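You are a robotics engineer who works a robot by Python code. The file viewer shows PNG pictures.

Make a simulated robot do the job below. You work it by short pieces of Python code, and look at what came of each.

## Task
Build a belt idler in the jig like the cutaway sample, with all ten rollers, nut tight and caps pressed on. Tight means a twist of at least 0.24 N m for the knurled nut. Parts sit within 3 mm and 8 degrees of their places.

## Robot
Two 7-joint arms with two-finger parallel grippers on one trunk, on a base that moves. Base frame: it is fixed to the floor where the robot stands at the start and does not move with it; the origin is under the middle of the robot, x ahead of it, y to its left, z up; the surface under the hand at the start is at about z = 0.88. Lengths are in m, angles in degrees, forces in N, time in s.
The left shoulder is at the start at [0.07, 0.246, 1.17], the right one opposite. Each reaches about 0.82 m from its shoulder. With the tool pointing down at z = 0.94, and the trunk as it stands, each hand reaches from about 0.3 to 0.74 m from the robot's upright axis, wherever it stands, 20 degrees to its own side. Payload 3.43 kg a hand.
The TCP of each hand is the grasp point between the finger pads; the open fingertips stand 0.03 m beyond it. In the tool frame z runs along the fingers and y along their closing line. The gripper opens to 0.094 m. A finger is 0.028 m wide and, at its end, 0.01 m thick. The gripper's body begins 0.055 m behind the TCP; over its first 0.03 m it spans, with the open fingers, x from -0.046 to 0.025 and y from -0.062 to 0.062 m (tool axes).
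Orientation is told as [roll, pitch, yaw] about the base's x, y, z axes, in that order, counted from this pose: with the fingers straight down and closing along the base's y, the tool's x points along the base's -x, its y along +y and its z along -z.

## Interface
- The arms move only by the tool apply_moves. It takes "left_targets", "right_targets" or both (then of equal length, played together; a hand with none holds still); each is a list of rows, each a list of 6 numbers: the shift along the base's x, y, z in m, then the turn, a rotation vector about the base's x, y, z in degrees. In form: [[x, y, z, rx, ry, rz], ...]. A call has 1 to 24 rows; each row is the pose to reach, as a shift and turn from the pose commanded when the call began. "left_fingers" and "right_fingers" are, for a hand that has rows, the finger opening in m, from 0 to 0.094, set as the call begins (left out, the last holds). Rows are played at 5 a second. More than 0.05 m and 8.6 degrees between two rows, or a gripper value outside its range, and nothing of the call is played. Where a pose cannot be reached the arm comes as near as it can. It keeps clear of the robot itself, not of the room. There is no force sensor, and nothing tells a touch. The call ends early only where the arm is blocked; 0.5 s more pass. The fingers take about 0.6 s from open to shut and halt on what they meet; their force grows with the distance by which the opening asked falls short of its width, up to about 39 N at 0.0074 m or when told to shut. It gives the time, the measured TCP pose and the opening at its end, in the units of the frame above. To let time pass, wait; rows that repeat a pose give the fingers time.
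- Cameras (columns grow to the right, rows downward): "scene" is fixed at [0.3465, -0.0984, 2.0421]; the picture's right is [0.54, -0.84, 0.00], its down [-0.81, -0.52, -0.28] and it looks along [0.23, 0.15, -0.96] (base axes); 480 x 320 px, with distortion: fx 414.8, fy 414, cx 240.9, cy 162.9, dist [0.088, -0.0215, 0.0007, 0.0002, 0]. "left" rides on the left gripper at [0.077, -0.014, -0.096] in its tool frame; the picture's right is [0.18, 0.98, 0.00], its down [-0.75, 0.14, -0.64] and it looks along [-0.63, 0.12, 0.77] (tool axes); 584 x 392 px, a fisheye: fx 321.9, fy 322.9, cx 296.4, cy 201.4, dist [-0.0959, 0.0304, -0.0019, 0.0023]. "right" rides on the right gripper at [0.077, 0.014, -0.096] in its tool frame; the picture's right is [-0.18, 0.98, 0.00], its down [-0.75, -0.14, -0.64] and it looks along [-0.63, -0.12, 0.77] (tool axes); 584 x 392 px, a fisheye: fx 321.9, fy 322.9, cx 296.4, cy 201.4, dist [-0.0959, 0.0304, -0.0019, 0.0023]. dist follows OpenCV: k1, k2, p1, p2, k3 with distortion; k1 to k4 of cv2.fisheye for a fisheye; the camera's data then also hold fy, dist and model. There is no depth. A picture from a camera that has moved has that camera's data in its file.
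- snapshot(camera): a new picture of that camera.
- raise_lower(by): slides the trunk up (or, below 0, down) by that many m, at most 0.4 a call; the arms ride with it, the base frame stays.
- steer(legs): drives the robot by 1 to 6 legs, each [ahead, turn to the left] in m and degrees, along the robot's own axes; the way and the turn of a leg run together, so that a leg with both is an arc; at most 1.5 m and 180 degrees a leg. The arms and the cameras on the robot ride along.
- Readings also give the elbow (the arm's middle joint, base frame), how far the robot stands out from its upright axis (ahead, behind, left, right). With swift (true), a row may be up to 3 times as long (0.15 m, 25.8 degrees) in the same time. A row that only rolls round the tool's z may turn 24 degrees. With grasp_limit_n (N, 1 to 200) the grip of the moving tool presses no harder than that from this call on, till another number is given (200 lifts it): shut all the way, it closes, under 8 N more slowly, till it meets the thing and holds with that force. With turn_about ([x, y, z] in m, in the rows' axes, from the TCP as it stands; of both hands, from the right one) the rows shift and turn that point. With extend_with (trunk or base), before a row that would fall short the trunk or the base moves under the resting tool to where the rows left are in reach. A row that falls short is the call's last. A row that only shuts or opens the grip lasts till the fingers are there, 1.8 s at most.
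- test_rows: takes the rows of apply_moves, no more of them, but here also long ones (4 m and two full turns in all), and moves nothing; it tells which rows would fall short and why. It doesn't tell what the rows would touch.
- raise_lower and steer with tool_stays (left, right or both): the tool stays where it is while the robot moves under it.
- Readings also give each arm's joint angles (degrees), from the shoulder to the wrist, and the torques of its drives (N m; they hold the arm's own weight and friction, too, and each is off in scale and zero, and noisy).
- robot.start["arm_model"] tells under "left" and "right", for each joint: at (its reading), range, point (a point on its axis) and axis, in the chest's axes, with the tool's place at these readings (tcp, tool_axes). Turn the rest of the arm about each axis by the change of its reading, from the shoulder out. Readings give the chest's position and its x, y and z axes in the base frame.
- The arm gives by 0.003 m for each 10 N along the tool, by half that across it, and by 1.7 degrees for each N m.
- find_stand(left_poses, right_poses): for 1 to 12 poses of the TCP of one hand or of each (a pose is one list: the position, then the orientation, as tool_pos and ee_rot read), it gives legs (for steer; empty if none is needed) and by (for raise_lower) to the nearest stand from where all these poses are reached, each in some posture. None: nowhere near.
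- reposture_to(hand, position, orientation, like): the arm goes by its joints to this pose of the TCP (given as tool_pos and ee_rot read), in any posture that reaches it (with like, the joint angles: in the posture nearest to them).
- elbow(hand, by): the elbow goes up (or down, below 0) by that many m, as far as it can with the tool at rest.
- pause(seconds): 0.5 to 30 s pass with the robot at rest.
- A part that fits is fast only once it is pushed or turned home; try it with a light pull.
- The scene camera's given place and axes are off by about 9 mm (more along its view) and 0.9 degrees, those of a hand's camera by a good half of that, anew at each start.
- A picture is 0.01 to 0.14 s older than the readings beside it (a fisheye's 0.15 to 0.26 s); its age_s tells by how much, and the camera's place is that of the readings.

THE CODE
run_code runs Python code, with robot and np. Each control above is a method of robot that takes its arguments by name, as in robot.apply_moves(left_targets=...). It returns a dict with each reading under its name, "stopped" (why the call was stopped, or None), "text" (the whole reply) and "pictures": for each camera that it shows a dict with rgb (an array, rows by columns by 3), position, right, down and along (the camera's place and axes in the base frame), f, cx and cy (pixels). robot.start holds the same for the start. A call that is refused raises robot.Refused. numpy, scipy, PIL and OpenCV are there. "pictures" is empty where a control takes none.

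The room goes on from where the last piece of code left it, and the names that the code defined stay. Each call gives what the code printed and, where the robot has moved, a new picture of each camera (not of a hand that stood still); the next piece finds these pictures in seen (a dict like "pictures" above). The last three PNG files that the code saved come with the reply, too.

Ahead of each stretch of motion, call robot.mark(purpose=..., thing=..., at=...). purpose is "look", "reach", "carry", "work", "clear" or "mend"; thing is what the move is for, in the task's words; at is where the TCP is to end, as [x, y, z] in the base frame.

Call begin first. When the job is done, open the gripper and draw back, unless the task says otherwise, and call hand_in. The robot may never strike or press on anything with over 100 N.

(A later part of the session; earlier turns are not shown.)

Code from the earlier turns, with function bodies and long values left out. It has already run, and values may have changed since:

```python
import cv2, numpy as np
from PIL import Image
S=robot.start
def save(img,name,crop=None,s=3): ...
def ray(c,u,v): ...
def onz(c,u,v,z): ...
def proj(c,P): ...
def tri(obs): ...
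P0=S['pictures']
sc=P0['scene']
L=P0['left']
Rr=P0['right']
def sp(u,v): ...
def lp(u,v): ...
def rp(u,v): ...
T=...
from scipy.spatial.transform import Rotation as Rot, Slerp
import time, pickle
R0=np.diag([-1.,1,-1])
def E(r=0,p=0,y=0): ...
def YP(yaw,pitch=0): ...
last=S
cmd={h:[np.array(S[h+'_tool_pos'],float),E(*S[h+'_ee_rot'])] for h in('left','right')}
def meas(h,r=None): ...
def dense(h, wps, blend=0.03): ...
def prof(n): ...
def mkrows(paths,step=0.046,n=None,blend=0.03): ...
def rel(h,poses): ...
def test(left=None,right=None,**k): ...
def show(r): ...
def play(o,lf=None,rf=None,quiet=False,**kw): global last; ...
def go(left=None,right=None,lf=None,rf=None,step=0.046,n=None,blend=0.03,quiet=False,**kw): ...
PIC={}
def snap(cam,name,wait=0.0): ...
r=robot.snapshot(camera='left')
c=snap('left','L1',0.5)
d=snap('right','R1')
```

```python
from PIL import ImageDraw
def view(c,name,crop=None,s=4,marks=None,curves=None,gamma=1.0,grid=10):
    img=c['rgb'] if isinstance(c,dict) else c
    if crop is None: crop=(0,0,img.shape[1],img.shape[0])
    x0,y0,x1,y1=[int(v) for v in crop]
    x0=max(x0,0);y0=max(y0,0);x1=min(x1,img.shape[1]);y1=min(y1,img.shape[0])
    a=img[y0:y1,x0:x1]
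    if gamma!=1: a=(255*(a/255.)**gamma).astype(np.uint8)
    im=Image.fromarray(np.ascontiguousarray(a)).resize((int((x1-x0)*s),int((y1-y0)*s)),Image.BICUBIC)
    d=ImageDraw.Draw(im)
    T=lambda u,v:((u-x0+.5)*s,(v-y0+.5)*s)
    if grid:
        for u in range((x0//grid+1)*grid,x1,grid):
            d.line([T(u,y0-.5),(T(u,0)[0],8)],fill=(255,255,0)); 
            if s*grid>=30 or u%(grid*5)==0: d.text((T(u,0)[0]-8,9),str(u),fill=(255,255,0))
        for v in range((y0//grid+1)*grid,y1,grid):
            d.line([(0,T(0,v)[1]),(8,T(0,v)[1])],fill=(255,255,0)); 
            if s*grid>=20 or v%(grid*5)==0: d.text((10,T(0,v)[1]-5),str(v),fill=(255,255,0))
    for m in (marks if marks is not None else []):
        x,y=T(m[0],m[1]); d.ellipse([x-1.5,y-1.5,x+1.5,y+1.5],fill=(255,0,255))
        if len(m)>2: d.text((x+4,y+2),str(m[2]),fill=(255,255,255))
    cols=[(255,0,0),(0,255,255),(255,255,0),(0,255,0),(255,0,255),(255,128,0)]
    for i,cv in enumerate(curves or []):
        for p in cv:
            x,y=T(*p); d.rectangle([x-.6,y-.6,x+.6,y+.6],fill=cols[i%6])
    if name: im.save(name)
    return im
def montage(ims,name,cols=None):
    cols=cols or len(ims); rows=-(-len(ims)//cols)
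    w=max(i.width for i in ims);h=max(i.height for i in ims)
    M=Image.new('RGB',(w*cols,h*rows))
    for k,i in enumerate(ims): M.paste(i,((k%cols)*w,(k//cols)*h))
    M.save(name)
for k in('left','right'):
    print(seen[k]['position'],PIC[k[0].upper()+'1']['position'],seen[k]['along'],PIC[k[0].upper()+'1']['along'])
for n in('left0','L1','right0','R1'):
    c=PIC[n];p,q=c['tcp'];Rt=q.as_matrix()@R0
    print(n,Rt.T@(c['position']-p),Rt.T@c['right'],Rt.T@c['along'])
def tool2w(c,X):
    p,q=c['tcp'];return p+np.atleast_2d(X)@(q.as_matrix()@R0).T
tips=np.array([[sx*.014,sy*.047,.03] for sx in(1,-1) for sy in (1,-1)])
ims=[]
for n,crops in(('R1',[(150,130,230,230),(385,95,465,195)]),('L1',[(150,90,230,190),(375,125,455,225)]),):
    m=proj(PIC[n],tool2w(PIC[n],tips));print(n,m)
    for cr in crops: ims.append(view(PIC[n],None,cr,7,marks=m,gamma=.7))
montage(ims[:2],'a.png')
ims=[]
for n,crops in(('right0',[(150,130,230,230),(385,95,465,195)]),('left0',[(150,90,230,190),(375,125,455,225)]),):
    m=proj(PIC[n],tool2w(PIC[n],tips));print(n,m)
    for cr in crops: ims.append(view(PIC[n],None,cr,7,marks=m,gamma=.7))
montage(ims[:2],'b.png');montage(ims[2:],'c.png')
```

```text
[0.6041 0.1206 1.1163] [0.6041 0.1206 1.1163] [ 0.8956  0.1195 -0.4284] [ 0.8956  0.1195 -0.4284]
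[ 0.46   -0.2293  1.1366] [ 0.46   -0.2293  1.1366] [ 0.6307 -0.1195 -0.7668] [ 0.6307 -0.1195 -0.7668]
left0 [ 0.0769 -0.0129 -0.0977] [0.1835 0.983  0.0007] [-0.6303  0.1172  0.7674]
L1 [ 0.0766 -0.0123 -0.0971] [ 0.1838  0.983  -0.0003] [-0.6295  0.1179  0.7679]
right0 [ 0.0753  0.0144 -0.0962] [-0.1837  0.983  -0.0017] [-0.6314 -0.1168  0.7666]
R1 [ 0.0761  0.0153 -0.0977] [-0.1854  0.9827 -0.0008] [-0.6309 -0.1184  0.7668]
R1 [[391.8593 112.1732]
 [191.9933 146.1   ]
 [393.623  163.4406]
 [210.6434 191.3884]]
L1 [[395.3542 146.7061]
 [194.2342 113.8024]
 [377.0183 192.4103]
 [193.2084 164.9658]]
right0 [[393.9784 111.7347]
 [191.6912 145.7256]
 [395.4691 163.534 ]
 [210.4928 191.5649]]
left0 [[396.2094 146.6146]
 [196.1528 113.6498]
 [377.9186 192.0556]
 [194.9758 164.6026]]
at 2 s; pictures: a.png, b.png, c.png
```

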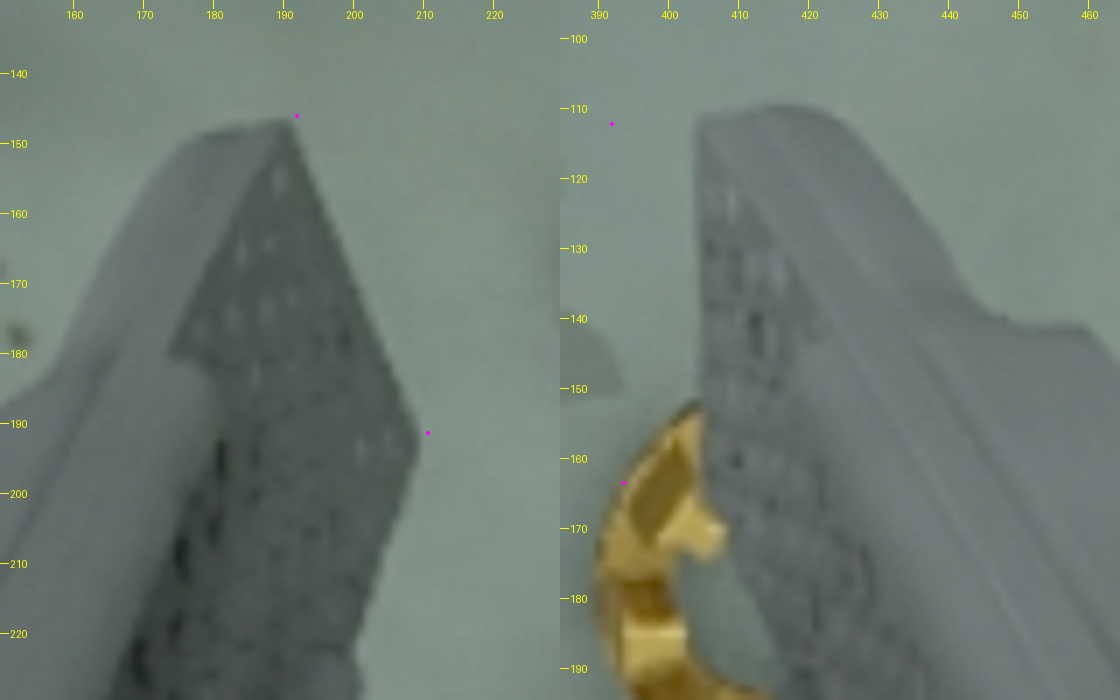

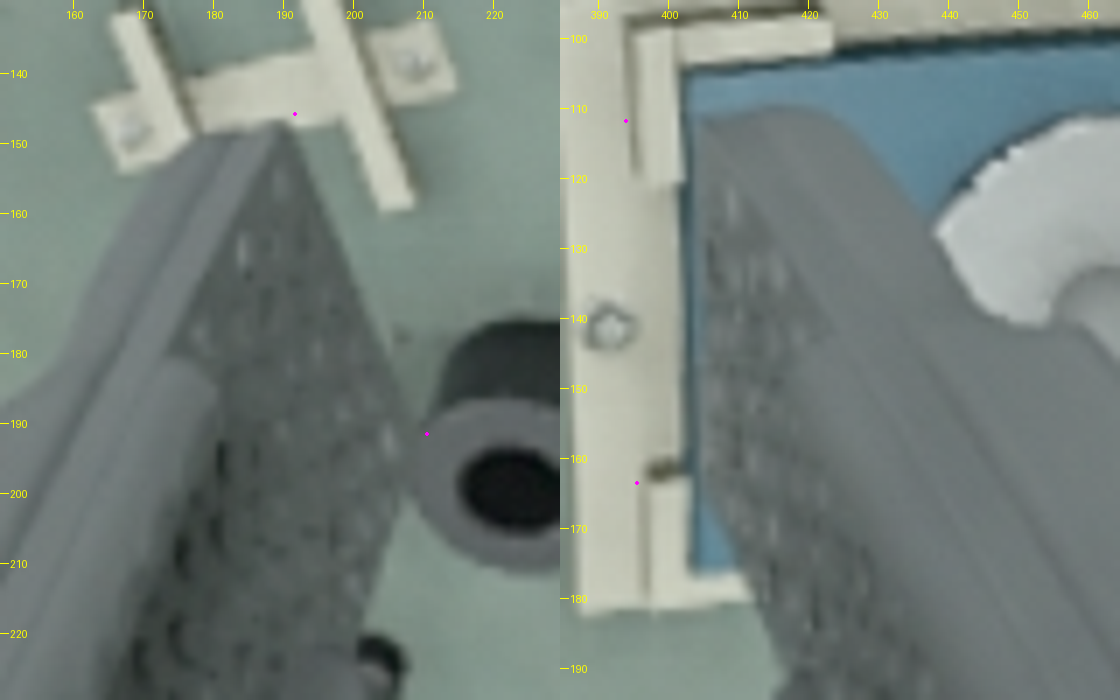

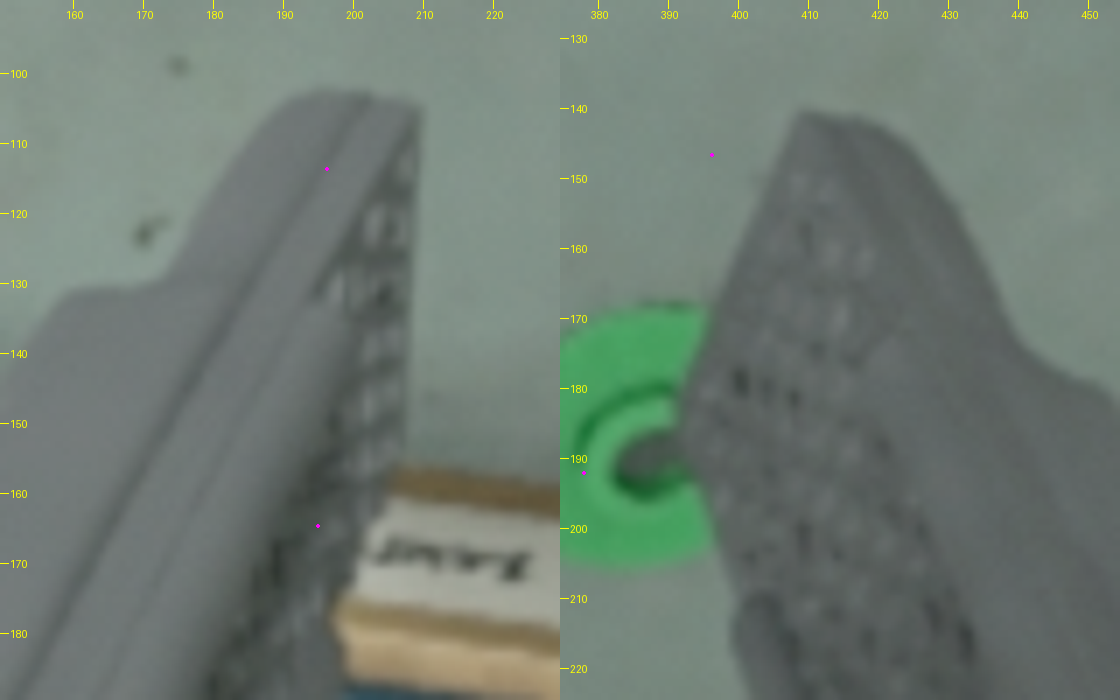

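```python
from scipy.optimize import least_squares
from scipy import ndimage as ndi
from scipy.sparse import lil_matrix
OFF={'left':np.array([.077,-.014,-.096]),'right':np.array([.077,.014,-.096])}
def orth(M):
    U,_,V=np.linalg.svd(M);return U@V
def Rc(c): return orth(np.stack([c['right'],c['down'],c['along']],1))
# nominal camera axes in the tool frame
def nomR(h):
    s=1 if h=='right' else -1
    al=np.array([-0.6307,-0.1180*s,0.7670]);al/=np.linalg.norm(al)
    ri=np.array([-0.1840*s,0.9829,0.]);ri-=al*(al@ri);ri/=np.linalg.norm(ri)
    return np.stack([ri,np.cross(al,ri),al],1)
RN={h:nomR(h) for h in OFF}
def rv(v):
    th=np.linalg.norm(v)
    K=np.array([[0,-v[2],v[1]],[v[2],0,-v[0]],[-v[1],v[0],0]])
    if th<1e-9: return np.eye(3)+K
    return np.eye(3)+np.sin(th)/th*K+(1-np.cos(th))/th**2*K@K
def cproj(c,Q):
    k=c['dist']
    if c['model']=='fisheye':
        r=np.hypot(Q[:,0],Q[:,1])+1e-12;th=np.arctan2(r,Q[:,2]);t2=th*th
        d=th*(1+t2*(k[0]+t2*(k[1]+t2*(k[2]+t2*k[3]))))/r
        return np.stack([c['f']*d*Q[:,0]+c['cx'],c['fy']*d*Q[:,1]+c['cy']],1)
    x=Q[:,0]/Q[:,2];y=Q[:,1]/Q[:,2];r2=x*x+y*y;g=1+r2*(k[0]+r2*(k[1]+r2*k[4]))
    return np.stack([c['f']*(x*g+2*k[2]*x*y+k[3]*(r2+2*x*x))+c['cx'],c['fy']*(y*g+k[2]*(r2+2*y*y)+2*k[3]*x*y)+c['cy']],1)
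def cray(c,uv):
    uv=np.atleast_2d(np.array(uv,float))
    if c['model']=='fisheye':
        k=c['dist'];x=(uv[:,0]-c['cx'])/c['f'];y=(uv[:,1]-c['cy'])/c['fy'];d=np.hypot(x,y)+1e-12;th=d.copy()
        for _ in range(12):
            t2=th*th;th=d/(1+t2*(k[0]+t2*(k[1]+t2*(k[2]+t2*k[3]))))
        return np.stack([np.sin(th)*x/d,np.sin(th)*y/d,np.cos(th)],1)
    K=np.array([[c['f'],0,c['cx']],[0,c['fy'],c['cy']],[0,0,1]])
    q=cv2.undistortPoints(uv[:,None],K,np.array(c['dist']))[:,0];D=np.c_[q,np.ones(len(q))]
    return D/np.linalg.norm(D,axis=1)[:,None]
V={}   # name -> value (array)
PR={}  # name -> (mean, sigma)
def var(n,v,s=None):
    V[n]=np.atleast_1d(np.array(v,float)).copy()
    if s is not None: PR[n]=(V[n].copy(),np.ones(len(V[n]))*s)
for h in OFF: var('he_'+h,np.zeros(6),np.r_[[.004]*3,[np.radians(.5)]*3])
var('he_scene',np.zeros(6),np.r_[[.008]*3,[np.radians(.8)]*3])
def given_tool(c):
    if '_tool' not in c:
        R=Rc(c)@RN[c['cam']].T; c['_tool']=(np.array(c['position'])-R@OFF[c['cam']],R)
    return c['_tool']
def toolpose(n,W=None):
    W=V if W is None else W
    c=PIC[n];p,R=given_tool(c)
    if 'v_'+n in V:
        e=W['v_'+n];p=p+e[:3];R=rv(e[3:])@R
    return p,R
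def camintool(h,W=None):
    W=V if W is None else W
    e=W['he_'+h];return OFF[h]+e[:3],RN[h]@rv(e[3:])
def pose(n,W=None):
    W=V if W is None else W
    c=PIC[n]
    if c['cam']=='scene':
        if '_R' not in c: c['_R']=Rc(c)
        e=W['he_scene'];return c['position']+e[:3],c['_R']@rv(e[3:])
    p,R=toolpose(n,W);o,Q=camintool(c['cam'],W)
    return p+R@o,R@Q
def PJ(n,X,W=None):
    o,R=pose(n,W);return cproj(PIC[n],(np.atleast_2d(X)-o)@R)
def BP(n,uv,z):
    o,R=pose(n);D=cray(PIC[n],uv)@R.T
    X=o+D*((z-o[2])/D[:,2])[:,None]
    return X[0] if np.ndim(uv)==1 else X
def TRI(obs):
    A=np.zeros((3,3));b=np.zeros(3);RR=[]
    for n,u,v in obs:
        o,R=pose(n);d=R@cray(PIC[n],(u,v))[0];M=np.eye(3)-np.outer(d,d);A+=M;b+=M@o;RR.append((o,M))
    p=np.linalg.solve(A,b);return p,np.array([np.linalg.norm(M@(p-o))*1000 for o,M in RR])
def addview(n,st=.0005,sr=.06):
    if PIC[n]['cam']!='scene' and 'v_'+n not in V: var('v_'+n,np.zeros(6),np.r_[[st]*3,[np.radians(sr)]*3])
OBS={}  # key -> residual function of W
def o_pt(key,n,fn,uv,s=0.5):
    addview(n);uv=np.array(uv,float)
    OBS[(key,n)]=lambda W:((PJ(n,fn(W),W)-uv)/s).ravel()
def o_tool(key,n,X,uv,s):
    h=PIC[n]['cam'];X=np.array([X],float)
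    def f(W):
        o,Q=camintool(h,W);return ((cproj(PIC[n],(X-o)@Q)[0]-uv)/np.array(s)).ravel()
    OBS[(key,n)]=f
class Tr(dict):
    def __init__(s,d): super().__init__(d);s.used=set()
    def __getitem__(s,k): s.used.add(k);return dict.__getitem__(s,k)
COV={}
def solve(free=None,it=8,verbose=True):
    dep={}
    for k,f in OBS.items():
        t=Tr(V);f(t);dep[k]=[u for u in t.used if free is None or u in free]
    dep={k:d for k,d in dep.items() if d}
    names=sorted({u for d in dep.values() for u in d});ix={};N=0
    for u in names: ix[u]=N;N+=len(V[u])
    for _ in range(it):
        H=np.zeros((N,N));g=np.zeros(N);cost=0
        for k,d in dep.items():
            f=OBS[k];r=f(V);cols=[];J=[]
            for u in d:
                for j in range(len(V[u])):
                    o=V[u][j];V[u][j]=o+1e-6;J.append((f(V)-r)/1e-6);V[u][j]=o;cols.append(ix[u]+j)
            J=np.array(J).T;rob=getattr(f,'rob',2.0);w=1/(1+(r/rob)**2)
            H[np.ix_(cols,cols)]+=J.T@(J*w[:,None]);g[cols]+=J.T@(w*r);cost+=(w*r*r).sum()
        for u in names:
            m,s=PR.get(u,(V[u],np.ones(len(V[u]))*0.1));i=np.arange(len(m))+ix[u]
            H[i,i]+=1/s**2;g[i]+=(V[u]-m)/s**2
        dx=-np.linalg.solve(H,g)
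        for u in names: V[u]+=dx[ix[u]:ix[u]+len(V[u])]
        if np.abs(dx).max()<3e-6: break
    sd=np.sqrt(np.diag(np.linalg.inv(H)))
    for u in names: COV[u]=sd[ix[u]:ix[u]+len(V[u])]
    if verbose:
        bad=[(k,round(float(np.sqrt(np.mean(OBS[k](V)**2))),1)) for k in dep if np.sqrt(np.mean(OBS[k](V)**2))>1.8]
        print('cost',round(cost,1),'N',N,'bad',bad)
def pv(*names):
    for u in names:
        if u.startswith(('he_','v_')): print(u,(V[u][:3]*1000).round(2),np.degrees(V[u][3:]).round(2),'+-',(COV.get(u,np.zeros(6))[:3]*1000).round(2),np.degrees(COV.get(u,np.zeros(6))[3:]).round(2))
        else: print(u,(V[u]*1000).round(2),'+-',(COV.get(u,0*V[u])*1000).round(2))
for n,L_ in(('R1',[((403.8,111.2),(.5,.5)),((190.7,146.4),(.5,.5)),((405,164),(.6,3)),((209.5,193.3),(.6,1))]),('left0',[((408.6,140.2),(.5,.5)),((209.7,104.2),(.5,.5)),((390.8,184.3),(.6,1.2)),((207.3,155),(.6,3))])):
    for i,(uv,s) in enumerate(L_): o_tool('tip%d'%i,n,tips[i],np.array(uv),s)
for k in OBS: OBS[k].rob=50
solve();pv('he_left','he_right')
def ortho(n,z,xr,yr,res=0.0005):
    xs=np.arange(xr[1],xr[0],-res);ys=np.arange(yr[1],yr[0],-res)
    X,Y=np.meshgrid(xs,ys,indexing='ij');uv=PJ(n,np.c_[X.ravel(),Y.ravel(),np.full(X.size,z)]).reshape(X.shape+(2,)).astype(np.float32)
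    return cv2.remap(PIC[n]['rgb'],uv[...,0],uv[...,1],cv2.INTER_CUBIC),uv
ims=[Image.fromarray(ortho(n,0.88,(0.35,0.95),(-0.45,0.6),0.0012)[0]) for n in('right0','R1','left0','scene0')]
montage(ims,'a.png',2)
```

```text
cost 8.0 N 12 bad []
he_left [-3.98 -4.03 -3.09] [-0.17 -0.3  -0.23] +- [1.04 1.26 0.71] [0.46 0.43 0.22]
he_right [-5.01 -1.91  6.78] [-0.04 -0.04 -0.07] +- [0.95 1.2  0.65] [0.45 0.43 0.2 ]
at 2 s; pictures: a.png
```

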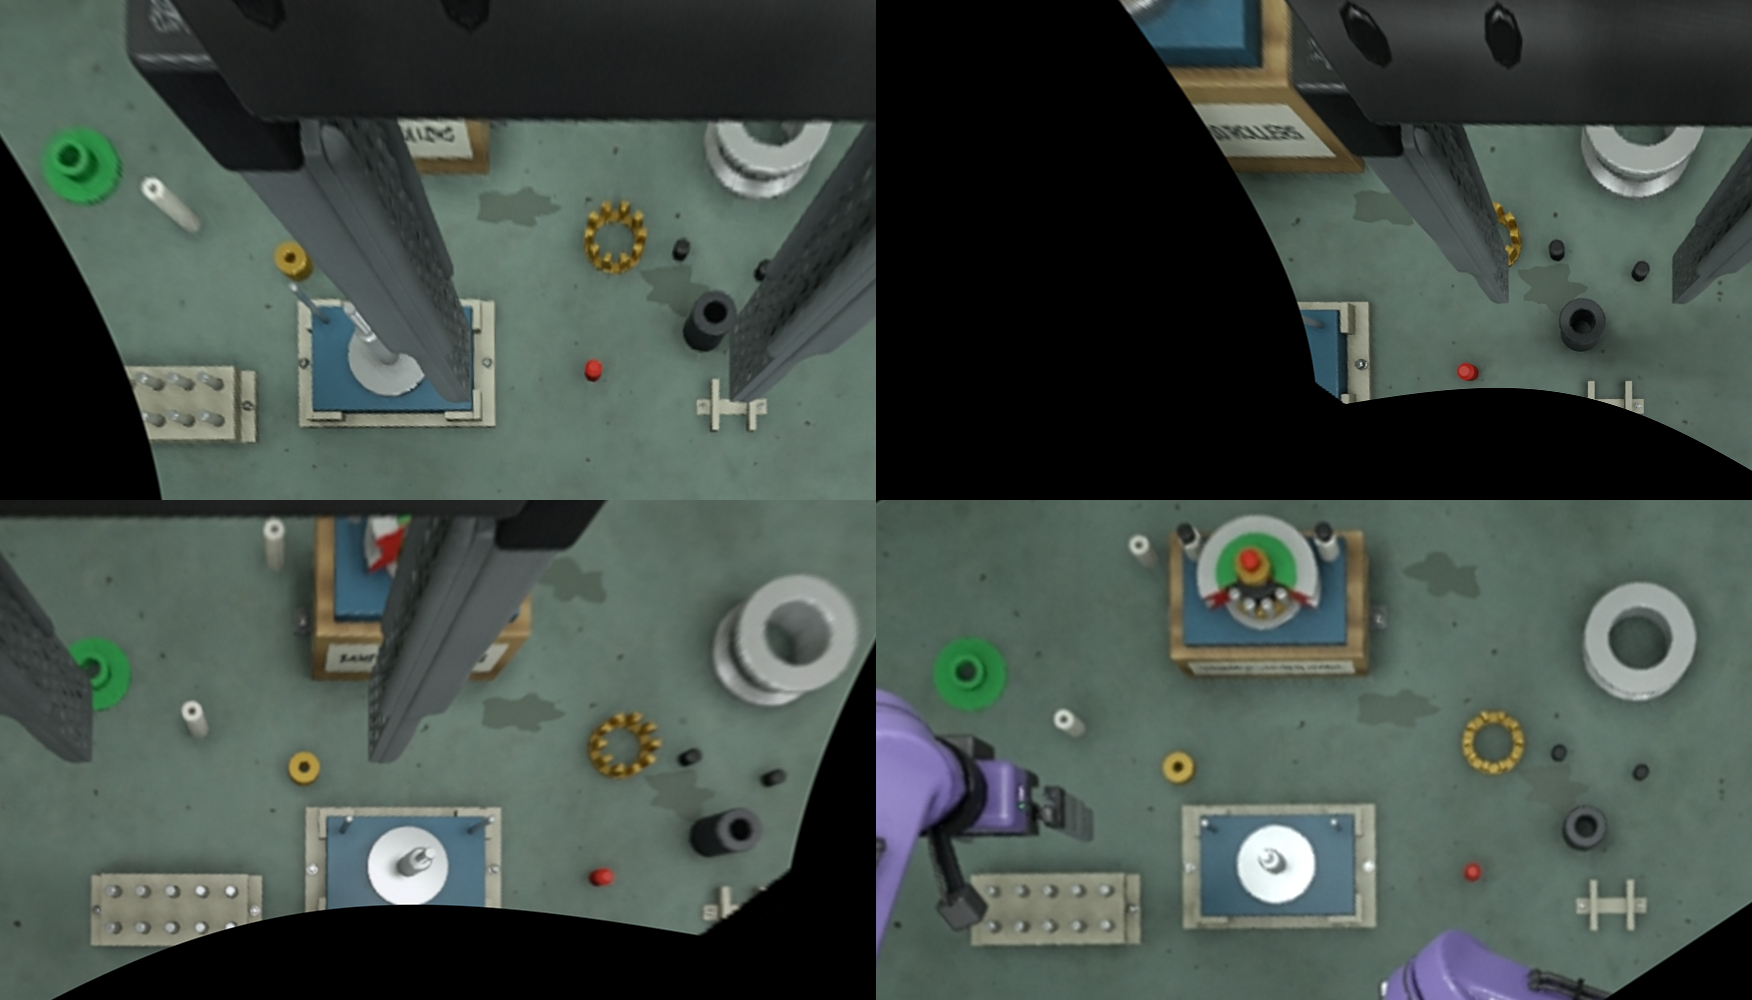

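```python
var('zt',0.88,0.02)
def specks(n,th=0.035):
    c=PIC[n];im=c['rgb'].astype(np.float32)
    g=np.log(im.mean(2)+5)
    out=[]
    sm=cv2.medianBlur(c['rgb'],15).astype(np.float32)
    tab=(sm[...,1]/(sm[...,0]+1)>1.10)&(sm[...,1]/(sm[...,0]+1)<1.36)&(sm[...,1]/(sm[...,2]+1)>1.03)&(sm[...,1]/(sm[...,2]+1)<1.22)&(sm[...,1]>55)
    bg=np.log(sm.mean(2)+5)
    d=ndi.gaussian_filter(bg-g,0.9)
    mx=(d==ndi.maximum_filter(d,9))&(d>th)&tab
    H,W_=d.shape
    for v,u in zip(*np.nonzero(mx)):
        if min(u,v)<8 or u>W_-9 or v>H-9: continue
        w=d[v-7:v+8,u-7:u+8];ring=np.r_[w[0],w[-1],w[:,0],w[:,-1]]
        if np.abs(ring).max()>max(0.03,0.35*d[v,u]) or not tab[v-7:v+8,u-7:u+8].all(): continue
        b=bg[v-7:v+8,u-7:u+8]
        if b.max()-b.min()>0.12: continue
        lab,_=ndi.label(w>0.35*d[v,u]);m=(lab==lab[7,7])*(w-0.35*d[v,u])
        yy,xx=np.mgrid[-7:8,-7:8]
        out.append((u+(m*xx).sum()/m.sum(),v+(m*yy).sum()/m.sum(),d[v,u]))
    return np.array(out).reshape(-1,3)
SP={}
for n in('right0','R1','left0','L1','scene0'):
    s=specks(n);X=BP(n,s[:,:2],0.88);ok=(X[:,0]>.35)&(X[:,0]<1.0)&(X[:,1]>-.47)&(X[:,1]<.62)
    SP[n]=s[ok];print(n,len(s),ok.sum())
im=Image.new('RGB',(1400,900),(0,0,0));d=ImageDraw.Draw(im)
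for n,col in zip(SP,[(255,0,0),(255,160,0),(0,255,0),(0,255,255),(255,255,255)]):
    for p,s in zip(BP(n,SP[n][:,:2],0.88),SP[n]):
        x,y=(0.62-p[1])*1280,(1.02-p[0])*1280;r=1.5+s[2]*15;d.ellipse([x-r,y-r,x+r,y+r],outline=col)
im.save('a.png')
view(PIC['R1'],'b.png',None,2,marks=SP['R1'][:,:2])
```

```text
right0 34 30
R1 19 16
left0 25 22
L1 16 16
scene0 32 32
at 2 s; pictures: a.png, b.png
```

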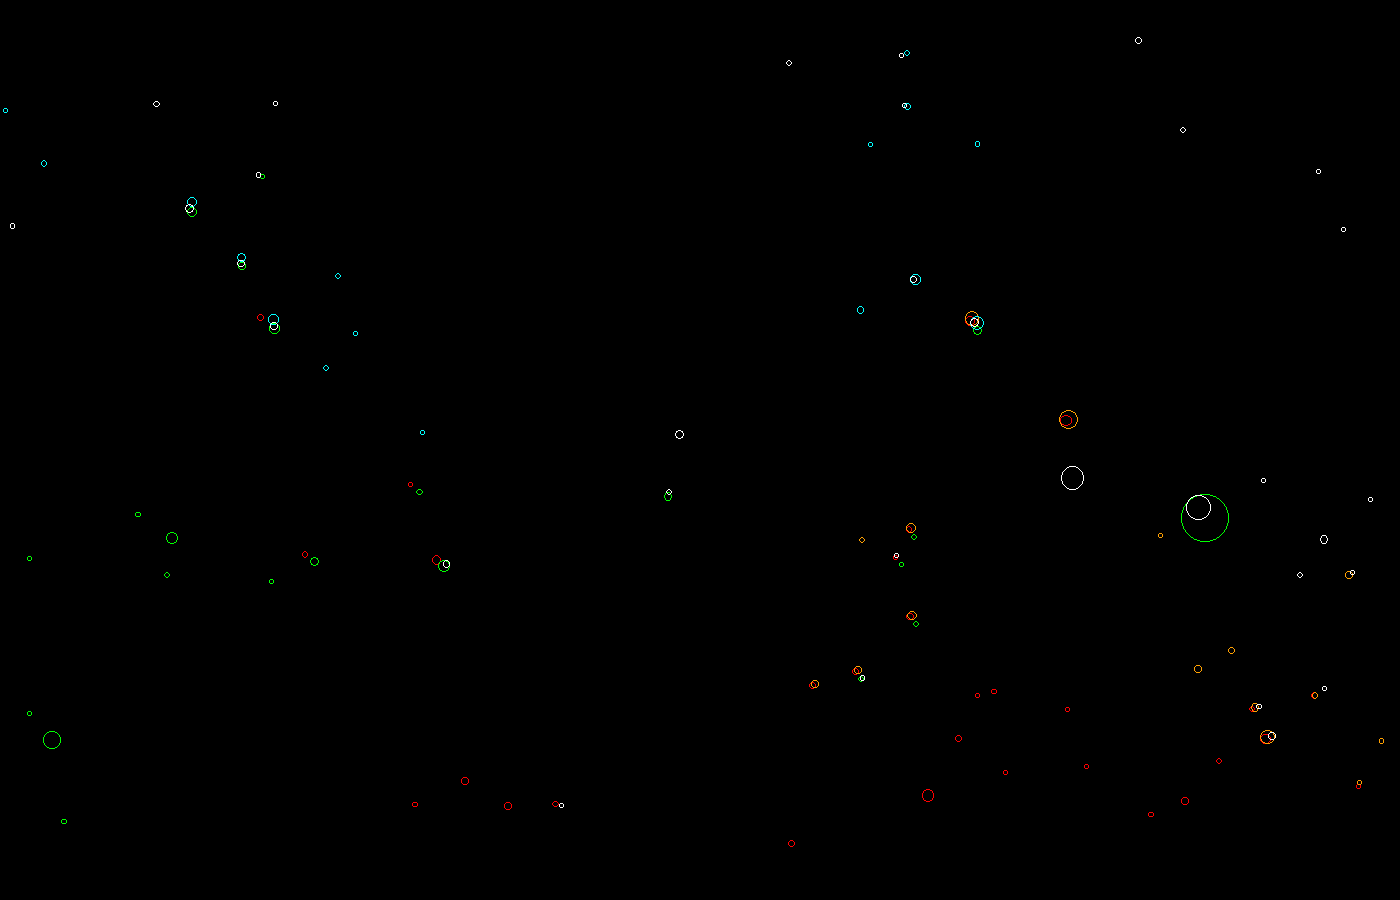

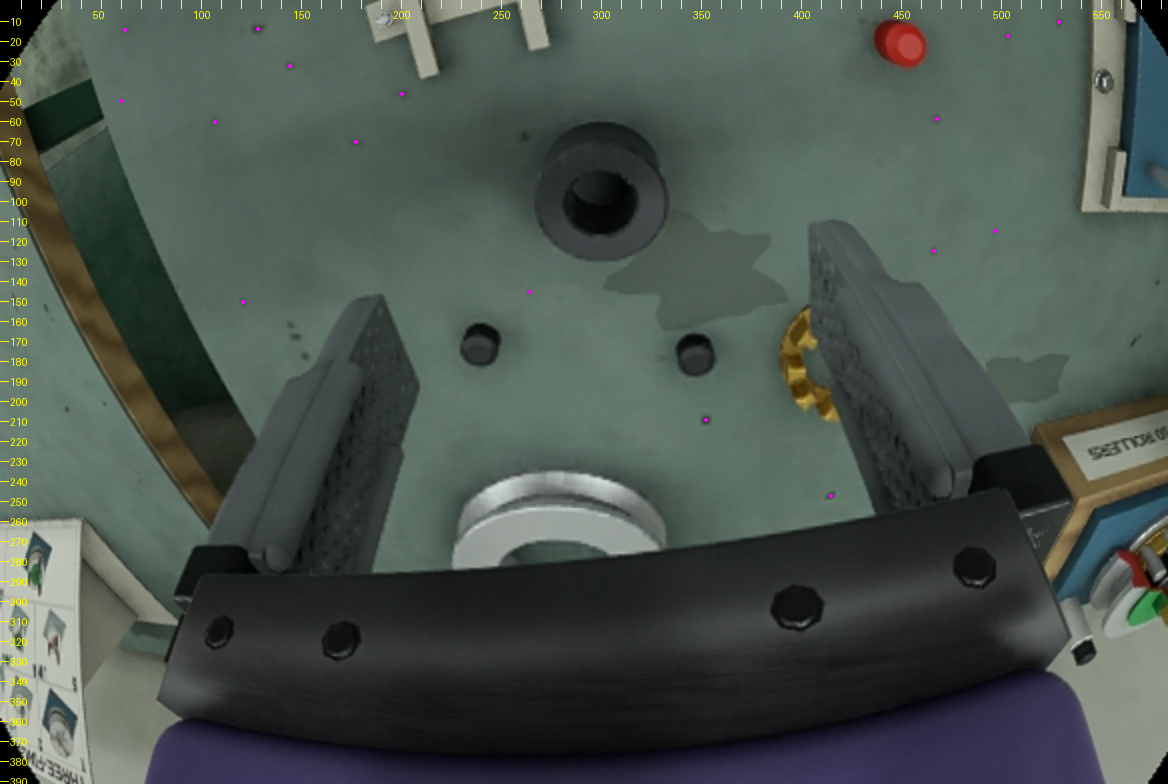

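```python
SPK=[]
def addspecks(n,tol=0.004,new=True,th=0.035):
    s=specks(n,th);X=BP(n,s[:,:2],V['zt'][0]) if len(s) else [];k=0;used=set()
    for p,q in zip(X,s):
        if not(.35<p[0]<1.0 and -.47<p[1]<.62) or q[2]>0.6: continue
        d=[np.linalg.norm(V[m]-p[:2]) for m in SPK]
        if d and min(d)<tol: m=SPK[int(np.argmin(d))];k+=1
        elif new and (not d or min(d)>tol*1.3): m='sp%d'%len(SPK);var(m,p[:2]);SPK.append(m)
        else: continue
        if m in used: continue
        used.add(m)
        o,_=pose(n);dist=np.linalg.norm(p-o)
        o_pt(m,n,(lambda W,m=m:np.r_[W[m],W['zt']]),q[:2],(0.25 if q[2]>0.07 else 0.4)+0.03/dist)
    print(n,'specks',len(s),'matched',k)
for n in('scene0','left0','L1','right0','R1'): addspecks(n,0.012)
solve(it=15);pv('he_left','he_right','he_scene','zt','v_left0','v_L1','v_right0','v_R1')
```

```text
scene0 specks 32 matched 0
left0 specks 25 matched 9
L1 specks 16 matched 7
right0 specks 34 matched 12
R1 specks 19 matched 11
cost 37.3 N 187 bad [(('sp21', 'scene0'), 2.9), (('sp28', 'scene0'), 3.7)]
he_left [-2.91 -5.42 -2.11] [-0.81  0.12 -0.22] +- [0.37 0.35 0.41] [0.13 0.12 0.07]
he_right [-5.38 -1.08  6.48] [ 0.1  -0.36 -0.18] +- [0.31 0.31 0.36] [0.11 0.1  0.08]
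he_scene [-7.6  -1.07  4.11] [0.4  0.1  0.38] +- [5.25 4.36 2.38] [0.22 0.24 0.1 ]
zt [878.75] +- [0.73]
v_left0 [ 0.49 -0.08  0.37] [-0.02 -0.06  0.04] +- [0.46 0.45 0.46] [0.05 0.06 0.05]
v_L1 [-0.43  0.22 -0.76] [ 0.04  0.05 -0.02] +- [0.45 0.45 0.4 ] [0.05 0.06 0.05]
v_right0 [ 0.38 -0.11  0.18] [-0.   -0.04 -0.02] +- [0.42 0.44 0.43] [0.06 0.05 0.05]
v_R1 [-0.41 -0.03  0.19] [-0.    0.05  0.02] +- [0.41 0.44 0.4 ] [0.06 0.06 0.05]
at 2 s; pictures: none, as the robot has not moved
```

```python
def circ(x,y,z,r,a=None):
    a=np.radians(np.arange(0,360,3) if a is None else np.array(a,float))
    return np.c_[x+r*np.cos(a),y+r*np.sin(a),np.full(len(a),z)]
def findedge(n,uv,nr,w=3,pol=0,feat=None,minc=4,tang=1):
    img=PIC[n]['rgb'].astype(np.float32)
    if feat is not None: img=feat(img)[...,None]
    t=np.arange(-w-1,w+1.01,0.25);out=[];idx=[]
    for i,(p,d) in enumerate(zip(uv,nr)):
        if not(2<p[0]<img.shape[1]-3 and 2<p[1]<img.shape[0]-3): continue
        tg=np.array([-d[1],d[0]]);pr=0
        for s in np.linspace(-tang,tang,3):
            q=p+t[:,None]*d+s*tg
            pr=pr+np.stack([ndi.map_coordinates(img[...,k],[q[:,1],q[:,0]],order=1,mode='nearest') for k in range(img.shape[2])],1)/3
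        g=ndi.gaussian_filter1d(pr,2.4,axis=0,order=1,mode='nearest')*4
        m=np.sqrt((g**2).mean(1)) if pol==0 else pol*g.mean(1)
        j=4+int(np.argmax(m[4:-4]))
        if m[j]<minc or m[j]<m[j-1] or m[j]<m[j+1]: continue
        off=0.5*(m[j-1]-m[j+1])/(m[j-1]-2*m[j]+m[j+1]-1e-9)
        out.append(p+(t[j]+off*.25)*d);idx.append(i)
    return np.array(out).reshape(-1,2),np.array(idx,int)
EDG={}
def o_circ(key,n,fn,ang=None,w=3,pol=0,feat=None,s=0.35,minc=4,mask=None,PJf=None):
    # fn(W)->(x,y,z,r); pol +1: brighter outside
    addview(n);PJf=PJf or PJ
    x,y,z,r=fn(V);ang=np.arange(0,360,6.) if ang is None else np.array(ang,float)
    uv=PJf(n,circ(x,y,z,r,ang));tg=PJf(n,circ(x,y,z,r,ang+.5))-uv;tg/=np.linalg.norm(tg,axis=1)[:,None]
    nr=np.c_[tg[:,1],-tg[:,0]];sg=np.sign((nr*(PJf(n,circ(x,y,z,r*1.02,ang))-uv)).sum(1));nr*=sg[:,None]
    e,i=findedge(n,uv,nr,w,pol,feat,minc)
    if mask is not None and len(e):
        k=np.array([mask(*p) for p in e],bool);e,i=e[k],i[k]
    EDG[(key,n)]=e
    if len(e)<3: OBS.pop((key,n),None);return e
    a=ang[i];nn=nr[i];wt=min(1,np.sqrt(16/len(e)))
    def f(W):
        x,y,z,r=fn(W);return ((PJf(n,circ(x,y,z,r,a),W)-e)*nn).sum(1)/s*wt
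    f.rob=2*wt;OBS[(key,n)]=f
    return e
def silpts(n,x,y,r,zs,side,W=None):
    o,_=pose(n,W);d=np.array([x-o[0],y-o[1]]);D=np.linalg.norm(d);d=d/D;b=np.sqrt(max(1-(r/D)**2,0))
    p=np.array([x,y])-d*r*r/D+side*r*b*np.array([-d[1],d[0]])
    return np.c_[np.full(len(zs),p[0]),np.full(len(zs),p[1]),zs]
def o_sil(key,n,fn,z0,z1,w=3,pol=0,feat=None,s=0.35,sides=(1,-1),minc=4,m=10):
    addview(n)
    for side in sides:
        x,y,r=fn(V);zs=np.linspace(z0,z1,m)
        uv=PJ(n,silpts(n,x,y,r,zs,side));tg=PJ(n,silpts(n,x,y,r,zs+1e-4,side))-uv;tg/=np.linalg.norm(tg,axis=1)[:,None]
        nr=np.c_[tg[:,1],-tg[:,0]];nr*=np.sign((nr*(uv-PJ(n,np.c_[np.full(m,x),np.full(m,y),zs]))).sum(1))[:,None]
        e,i=findedge(n,uv,nr,w,pol,feat,minc);k=(key+'%+d'%side,n);EDG[k]=e
        if len(e)<2: OBS.pop(k,None);continue
        def f(W,e=e,nn=nr[i],zz=zs[i],side=side):
            x,y,r=fn(W);return ((PJ(n,silpts(n,x,y,r,zz,side,W),W)-e)*nn).sum(1)/s*0.6
        f.rob=1.2;OBS[k]=f
def C(xy,z,r,dz=0,dr=0): return lambda W:(W[xy][0],W[xy][1],W[z][0]+dz,(W[r][0] if isinstance(r,str) else r)+dr)
def CY(xy,r): return lambda W:(W[xy][0],W[xy][1],W[r][0] if isinstance(r,str) else r)
def ov(n,fns,name=None,pad=15,size=700,gamma=0.8,keys=(),crop=None,marks=None):
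    cur=[PJ(n,circ(*(f(V) if callable(f) else f))) for f in fns]
    if crop is None:
        A=np.vstack(cur);lo=A.min(0)-pad;hi=A.max(0)+pad;crop=(lo[0],lo[1],hi[0],hi[1])
    s=size/max(crop[2]-crop[0],crop[3]-crop[1])
    mk=[p for k,e in EDG.items() if k[1]==n and any(k[0].startswith(q) for q in keys) for p in e]+list(marks if marks is not None else [])
    return view(PIC[n],name,crop,s,marks=mk,curves=cur,gamma=gamma)
p,e=TRI([('R1',300.2,101),('right0',223.3,199.3),('left0',17.6,62.3),('scene0',329.7,246)]);print('race top',p,e)
var('race',p[:2]);var('race_z',p[2]);var('race_r',.0225);var('race_b',.012)
p,e=TRI([('right0',480.5,165.7),('left0',170,37),('scene0',207,182.7)]);print('shaft top',p,e)
var('sh',p[:2]);var('sh_z',p[2]);var('fl_z',.897);var('fl_r',.047)
montage([ov(n,[C('race','race_z','race_r'),C('race','race_z','race_b'),C('race','zt','race_r')],size=500,gamma=.6) for n in('R1','right0','left0')]+[ov(n,[C('sh','fl_z','fl_r'),C('sh','sh_z',.005)],size=500) for n in('scene0','right0','left0')],'a.png',3)
```

```text
race top [ 0.552  -0.2458  0.9096] [0.0675 0.0917 0.0743 0.1028]
shaft top [0.5116 0.1191 0.9682] [1.3407 1.0583 2.0418]
at 2 s; pictures: a.png
```

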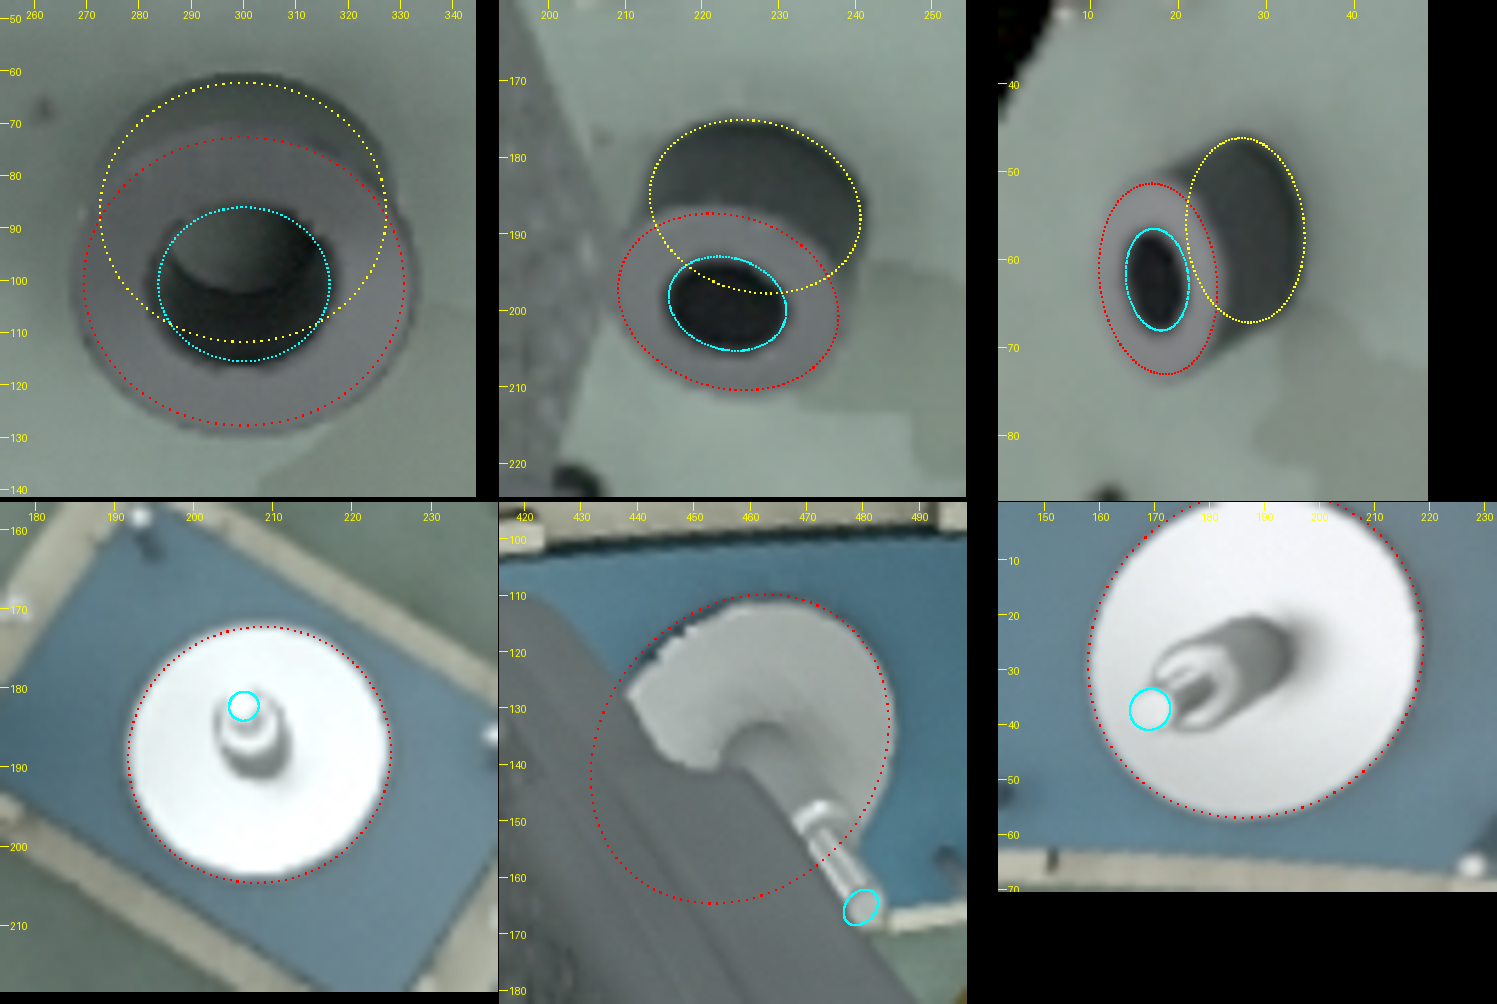

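```python
V['race_r'][0]=.0242;V['race_b'][0]=.0128
for rep in range(2):
    for n in('R1','right0','left0'):
        o_circ('race_b',n,C('race','race_z','race_b'),w=2,pol=1)
        a0=np.degrees(np.arctan2(*(V['race']-pose(n)[0][:2])[::-1]))
        o_circ('race_t',n,C('race','race_z','race_r',dz=-.0005),a0+np.arange(-85,86,6),w=2,pol=1)
        o_circ('race_bot',n,C('race','zt','race_r',dz=.0005),a0+180+np.arange(-70,71,6),w=2,pol=1)
    o_circ('fl','left0',C('sh','fl_z','fl_r'),w=2,pol=-1)
    o_circ('fl','scene0',C('sh','fl_z','fl_r'),w=2,pol=-1)
    o_circ('fl','right0',C('sh','fl_z','fl_r'),w=2,pol=-1,mask=lambda u,v:v<125 or(u>478 and v<150))
    solve()
pv('race','race_z','race_r','race_b','sh','fl_z','fl_r','zt')
# sample
p,e=TRI([('L1',262.5,216),('scene0',266,85)]);print('sample cap',p,e)
var('sm',p[:2]);x,y=p[:2]
ov('L1',[(x,y,.937,.047),(x,y,.968,.024),(x,y,.99,.018),(x,y,.968,.04),(x,y,1.005,.009)],'a.png',size=1300,pad=20)
montage([ov(n,[C('race','race_z','race_r'),C('race','race_z','race_b'),C('race','zt','race_r')],size=500,gamma=.6,keys=['race']) for n in('R1','right0','left0')],'b.png',3)
```

```text
cost 120.9 N 196 bad [(('sp21', 'scene0'), 3.0), (('sp28', 'scene0'), 3.6)]
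cost 118.8 N 196 bad [(('sp21', 'scene0'), 3.0), (('sp28', 'scene0'), 3.6)]
race [ 552.3  -245.73] +- [0.55 0.52]
race_z [909.62] +- [0.74]
race_r [24.75] +- [0.11]
race_b [12.93] +- [0.09]
sh [511.56 120.41] +- [0.54 0.41]
fl_z [900.32] +- [0.71]
fl_r [45.77] +- [0.13]
zt [879.06] +- [0.69]
sample cap [0.8085 0.1199 1.0391] [1.1028 1.1028]
at 2 s; pictures: a.png, b.png
```

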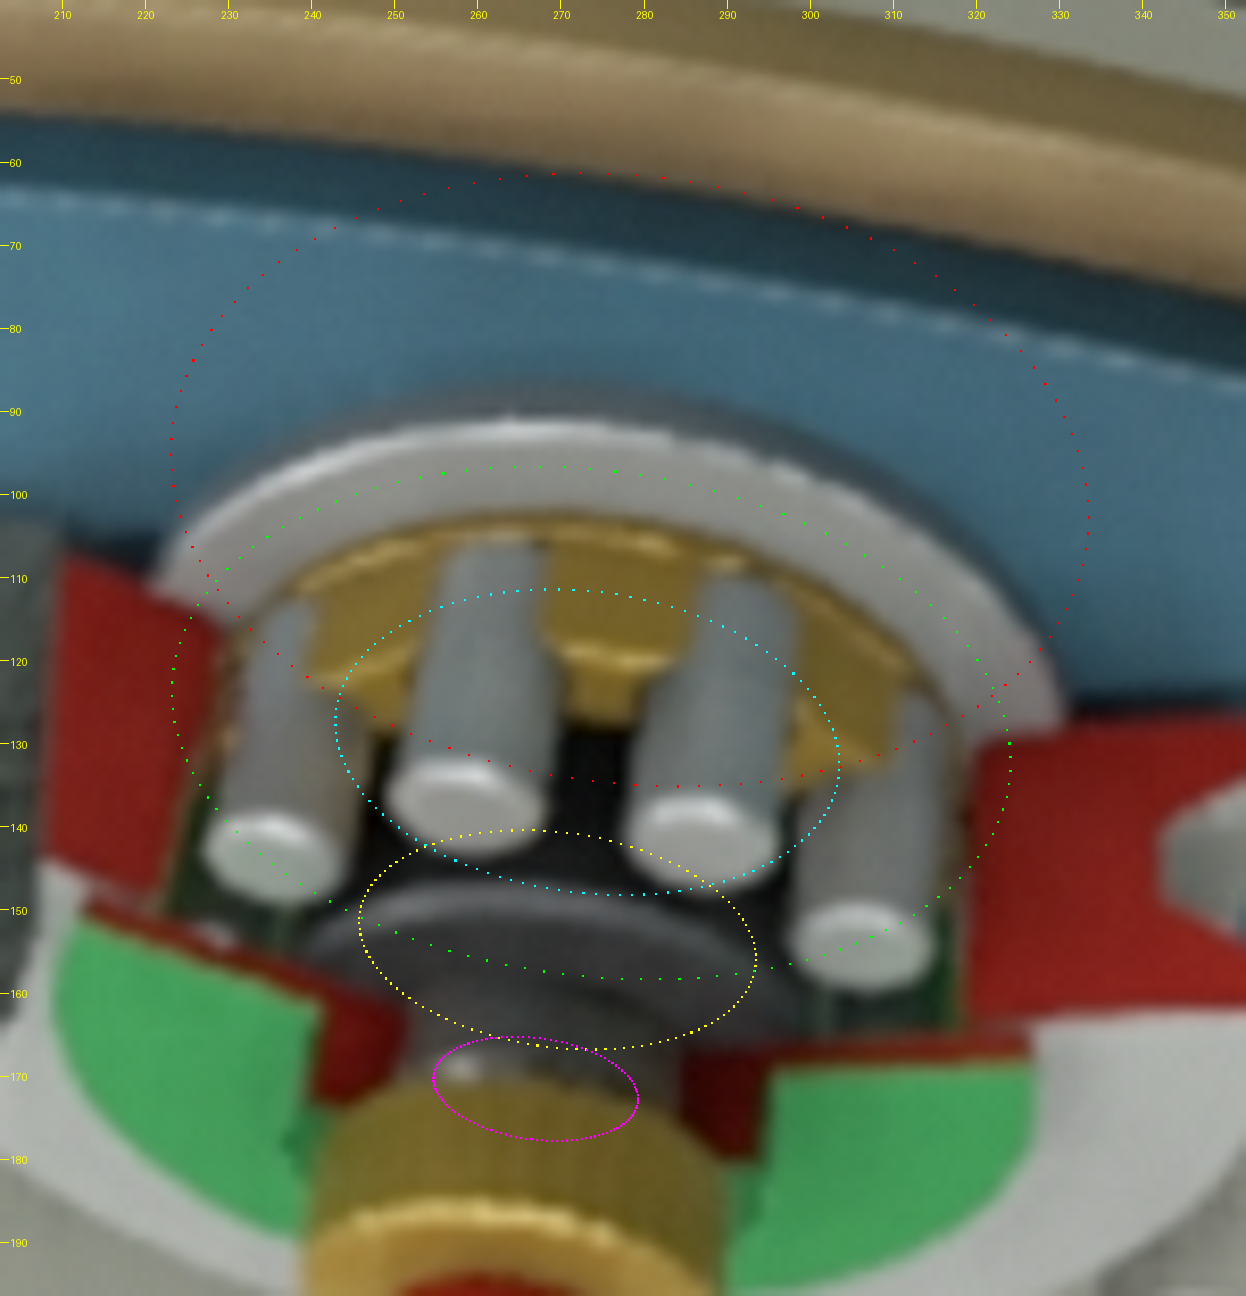

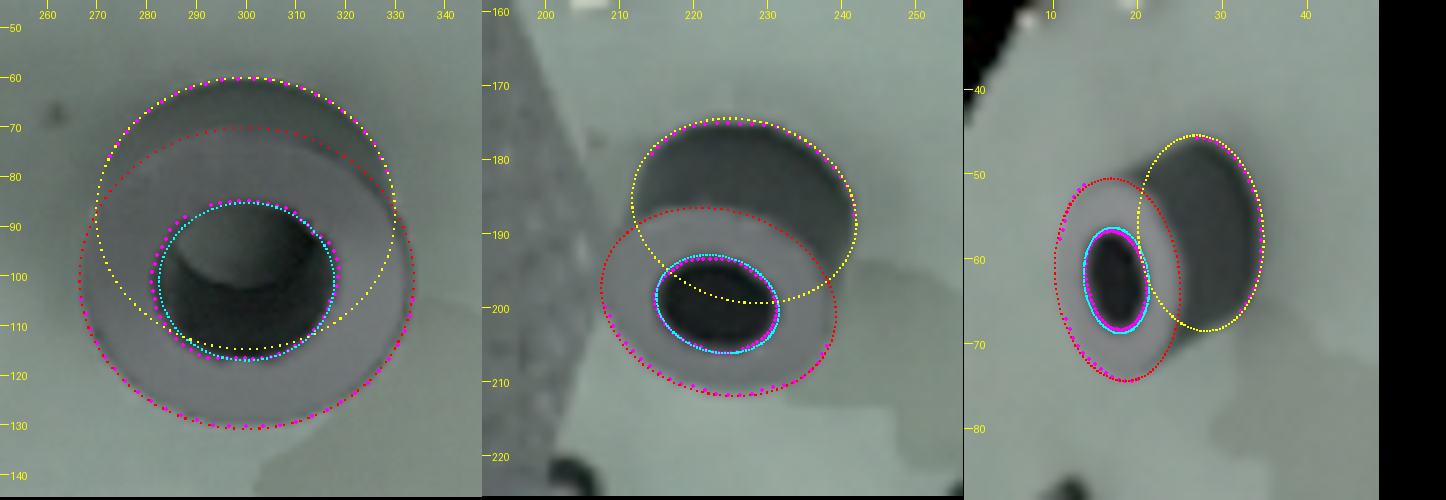

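```python
fe=np.array([(222.3,109),(226,103.5),(238,96.5),(250,92.7),(265,90.7),(282,92),(298,96.5),(315,106),(326,118),(330,126)])
def rs(p): 
    X=BP('L1',fe,p[2]);return np.hypot(X[:,0]-p[0],X[:,1]-p[1])-0.0458
def rs2(p):
    X=BP('scene0',np.array([266.,85]),p[2]+0.078);return np.r_[rs(p),(X[:2]-p[:2])*0.2]
q=least_squares(rs2,[.81,.12,.958]);x,y,z0=q.x;print(q.x,q.fun*1000)
def onplane(uv,ang):
    o,R=pose('L1');d=R@cray(PIC['L1'],uv)[0];nn=np.array([-np.sin(ang),np.cos(ang),0]);t=(np.array([x,y,0])-o)@nn/(d@nn);p=o+t*d
    return np.hypot(p[0]-x,p[1]-y)*1000,(p[2]-z0)*1000
for nm,uv in(('L',(228.5,116.3)),('L',(210.5,107)),('R',(320.5,130)),('R',(353,127))):
    p=BP('L1',np.array(uv),z0);print(nm,np.hypot(p[0]-x,p[1]-y),np.degrees(np.arctan2(p[1]-y,p[0]-x)))
a=BP('L1',np.array([320.5,130]),z0);ang=np.arctan2(a[1]-y,a[0]-x)
for nm,uv in(('pul in bot',(320.5,130)),('pul in top',(318.5,163.5)),('green out bot',(326.5,164)),('green out top',(326.5,168)),('hub out low',(295,169.3)),('hub out top',(293.5,180)),('hub in bot',(284.3,166.5)),('hub in top',(284,177))):
    print(nm,onplane(uv,ang))
tops=np.array([(235.5,144),(258.5,138),(287,142.5),(306,154.8)])
for h in(.024,.026,.028,.030):
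    X=BP('L1',tops,z0+h);print(h,np.hypot(X[:,0]-x,X[:,1]-y)*1000,np.degrees(np.arctan2(X[:,1]-y,X[:,0]-x))%360,np.linalg.norm(np.diff(X,axis=0),axis=1)*1000)
X=BP('L1',tops,z0+.027)
ov('L1',[(x,y,z0,.0458),(x,y,z0,.037),(x,y,z0+.012,.036),(x,y,z0+.0305,.025),(x,y,z0+.057,.018),(x,y,z0+.045,.018)]+[(p[0],p[1],p[2],.006) for p in X],'a.png',size=1300,pad=30)
```

```text
[0.8126 0.12   0.964 ] [-0.5451  0.237  -0.1488 -0.1361  0.1991  0.2208  0.0647 -0.2265 -0.4045  0.1042 -1.1286 -0.3637]
L 0.03787165660819334 -105.27067773659846
L 0.05428656993131325 -110.39978546914308
R 0.037989492684016586 106.10247575790461
R 0.06363464613341276 110.3284959485782
pul in bot (np.float64(37.98949268401659), np.float64(0.0))
pul in top (np.float64(37.70612096542691), np.float64(31.173940395987643))
green out bot (np.float64(43.59335515739077), np.float64(31.474900994624356))
green out top (np.float64(43.70206682006606), np.float64(34.8867444324994))
hub out low (np.float64(20.75849110054174), np.float64(36.432004810122095))
hub out top (np.float64(20.401585938662596), np.float64(45.347644657209415))
hub in bot (np.float64(12.605960254667657), np.float64(34.13595862257146))
hub in top (np.float64(13.25928573176073), np.float64(43.004177327848225))
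0.024 [27.6456 22.5591 22.7734 28.0791] [252.1627 205.8262 152.0085 107.1005] [20.2982 20.5171 20.0321]
0.026 [28.4194 25.1302 25.2355 28.6753] [246.119  202.8268 155.5283 113.201 ] [19.9882 20.2038 19.7261]
0.028 [29.4908 27.7574 27.7758 29.5813] [240.4548 200.3895 158.4136 118.9906] [19.6782 19.8904 19.4202]
0.03 [30.8289 30.426  30.3746 30.7699] [235.2345 198.3767 160.8104 124.3849] [19.3681 19.5771 19.1142]
at 2 s; pictures: a.png
```

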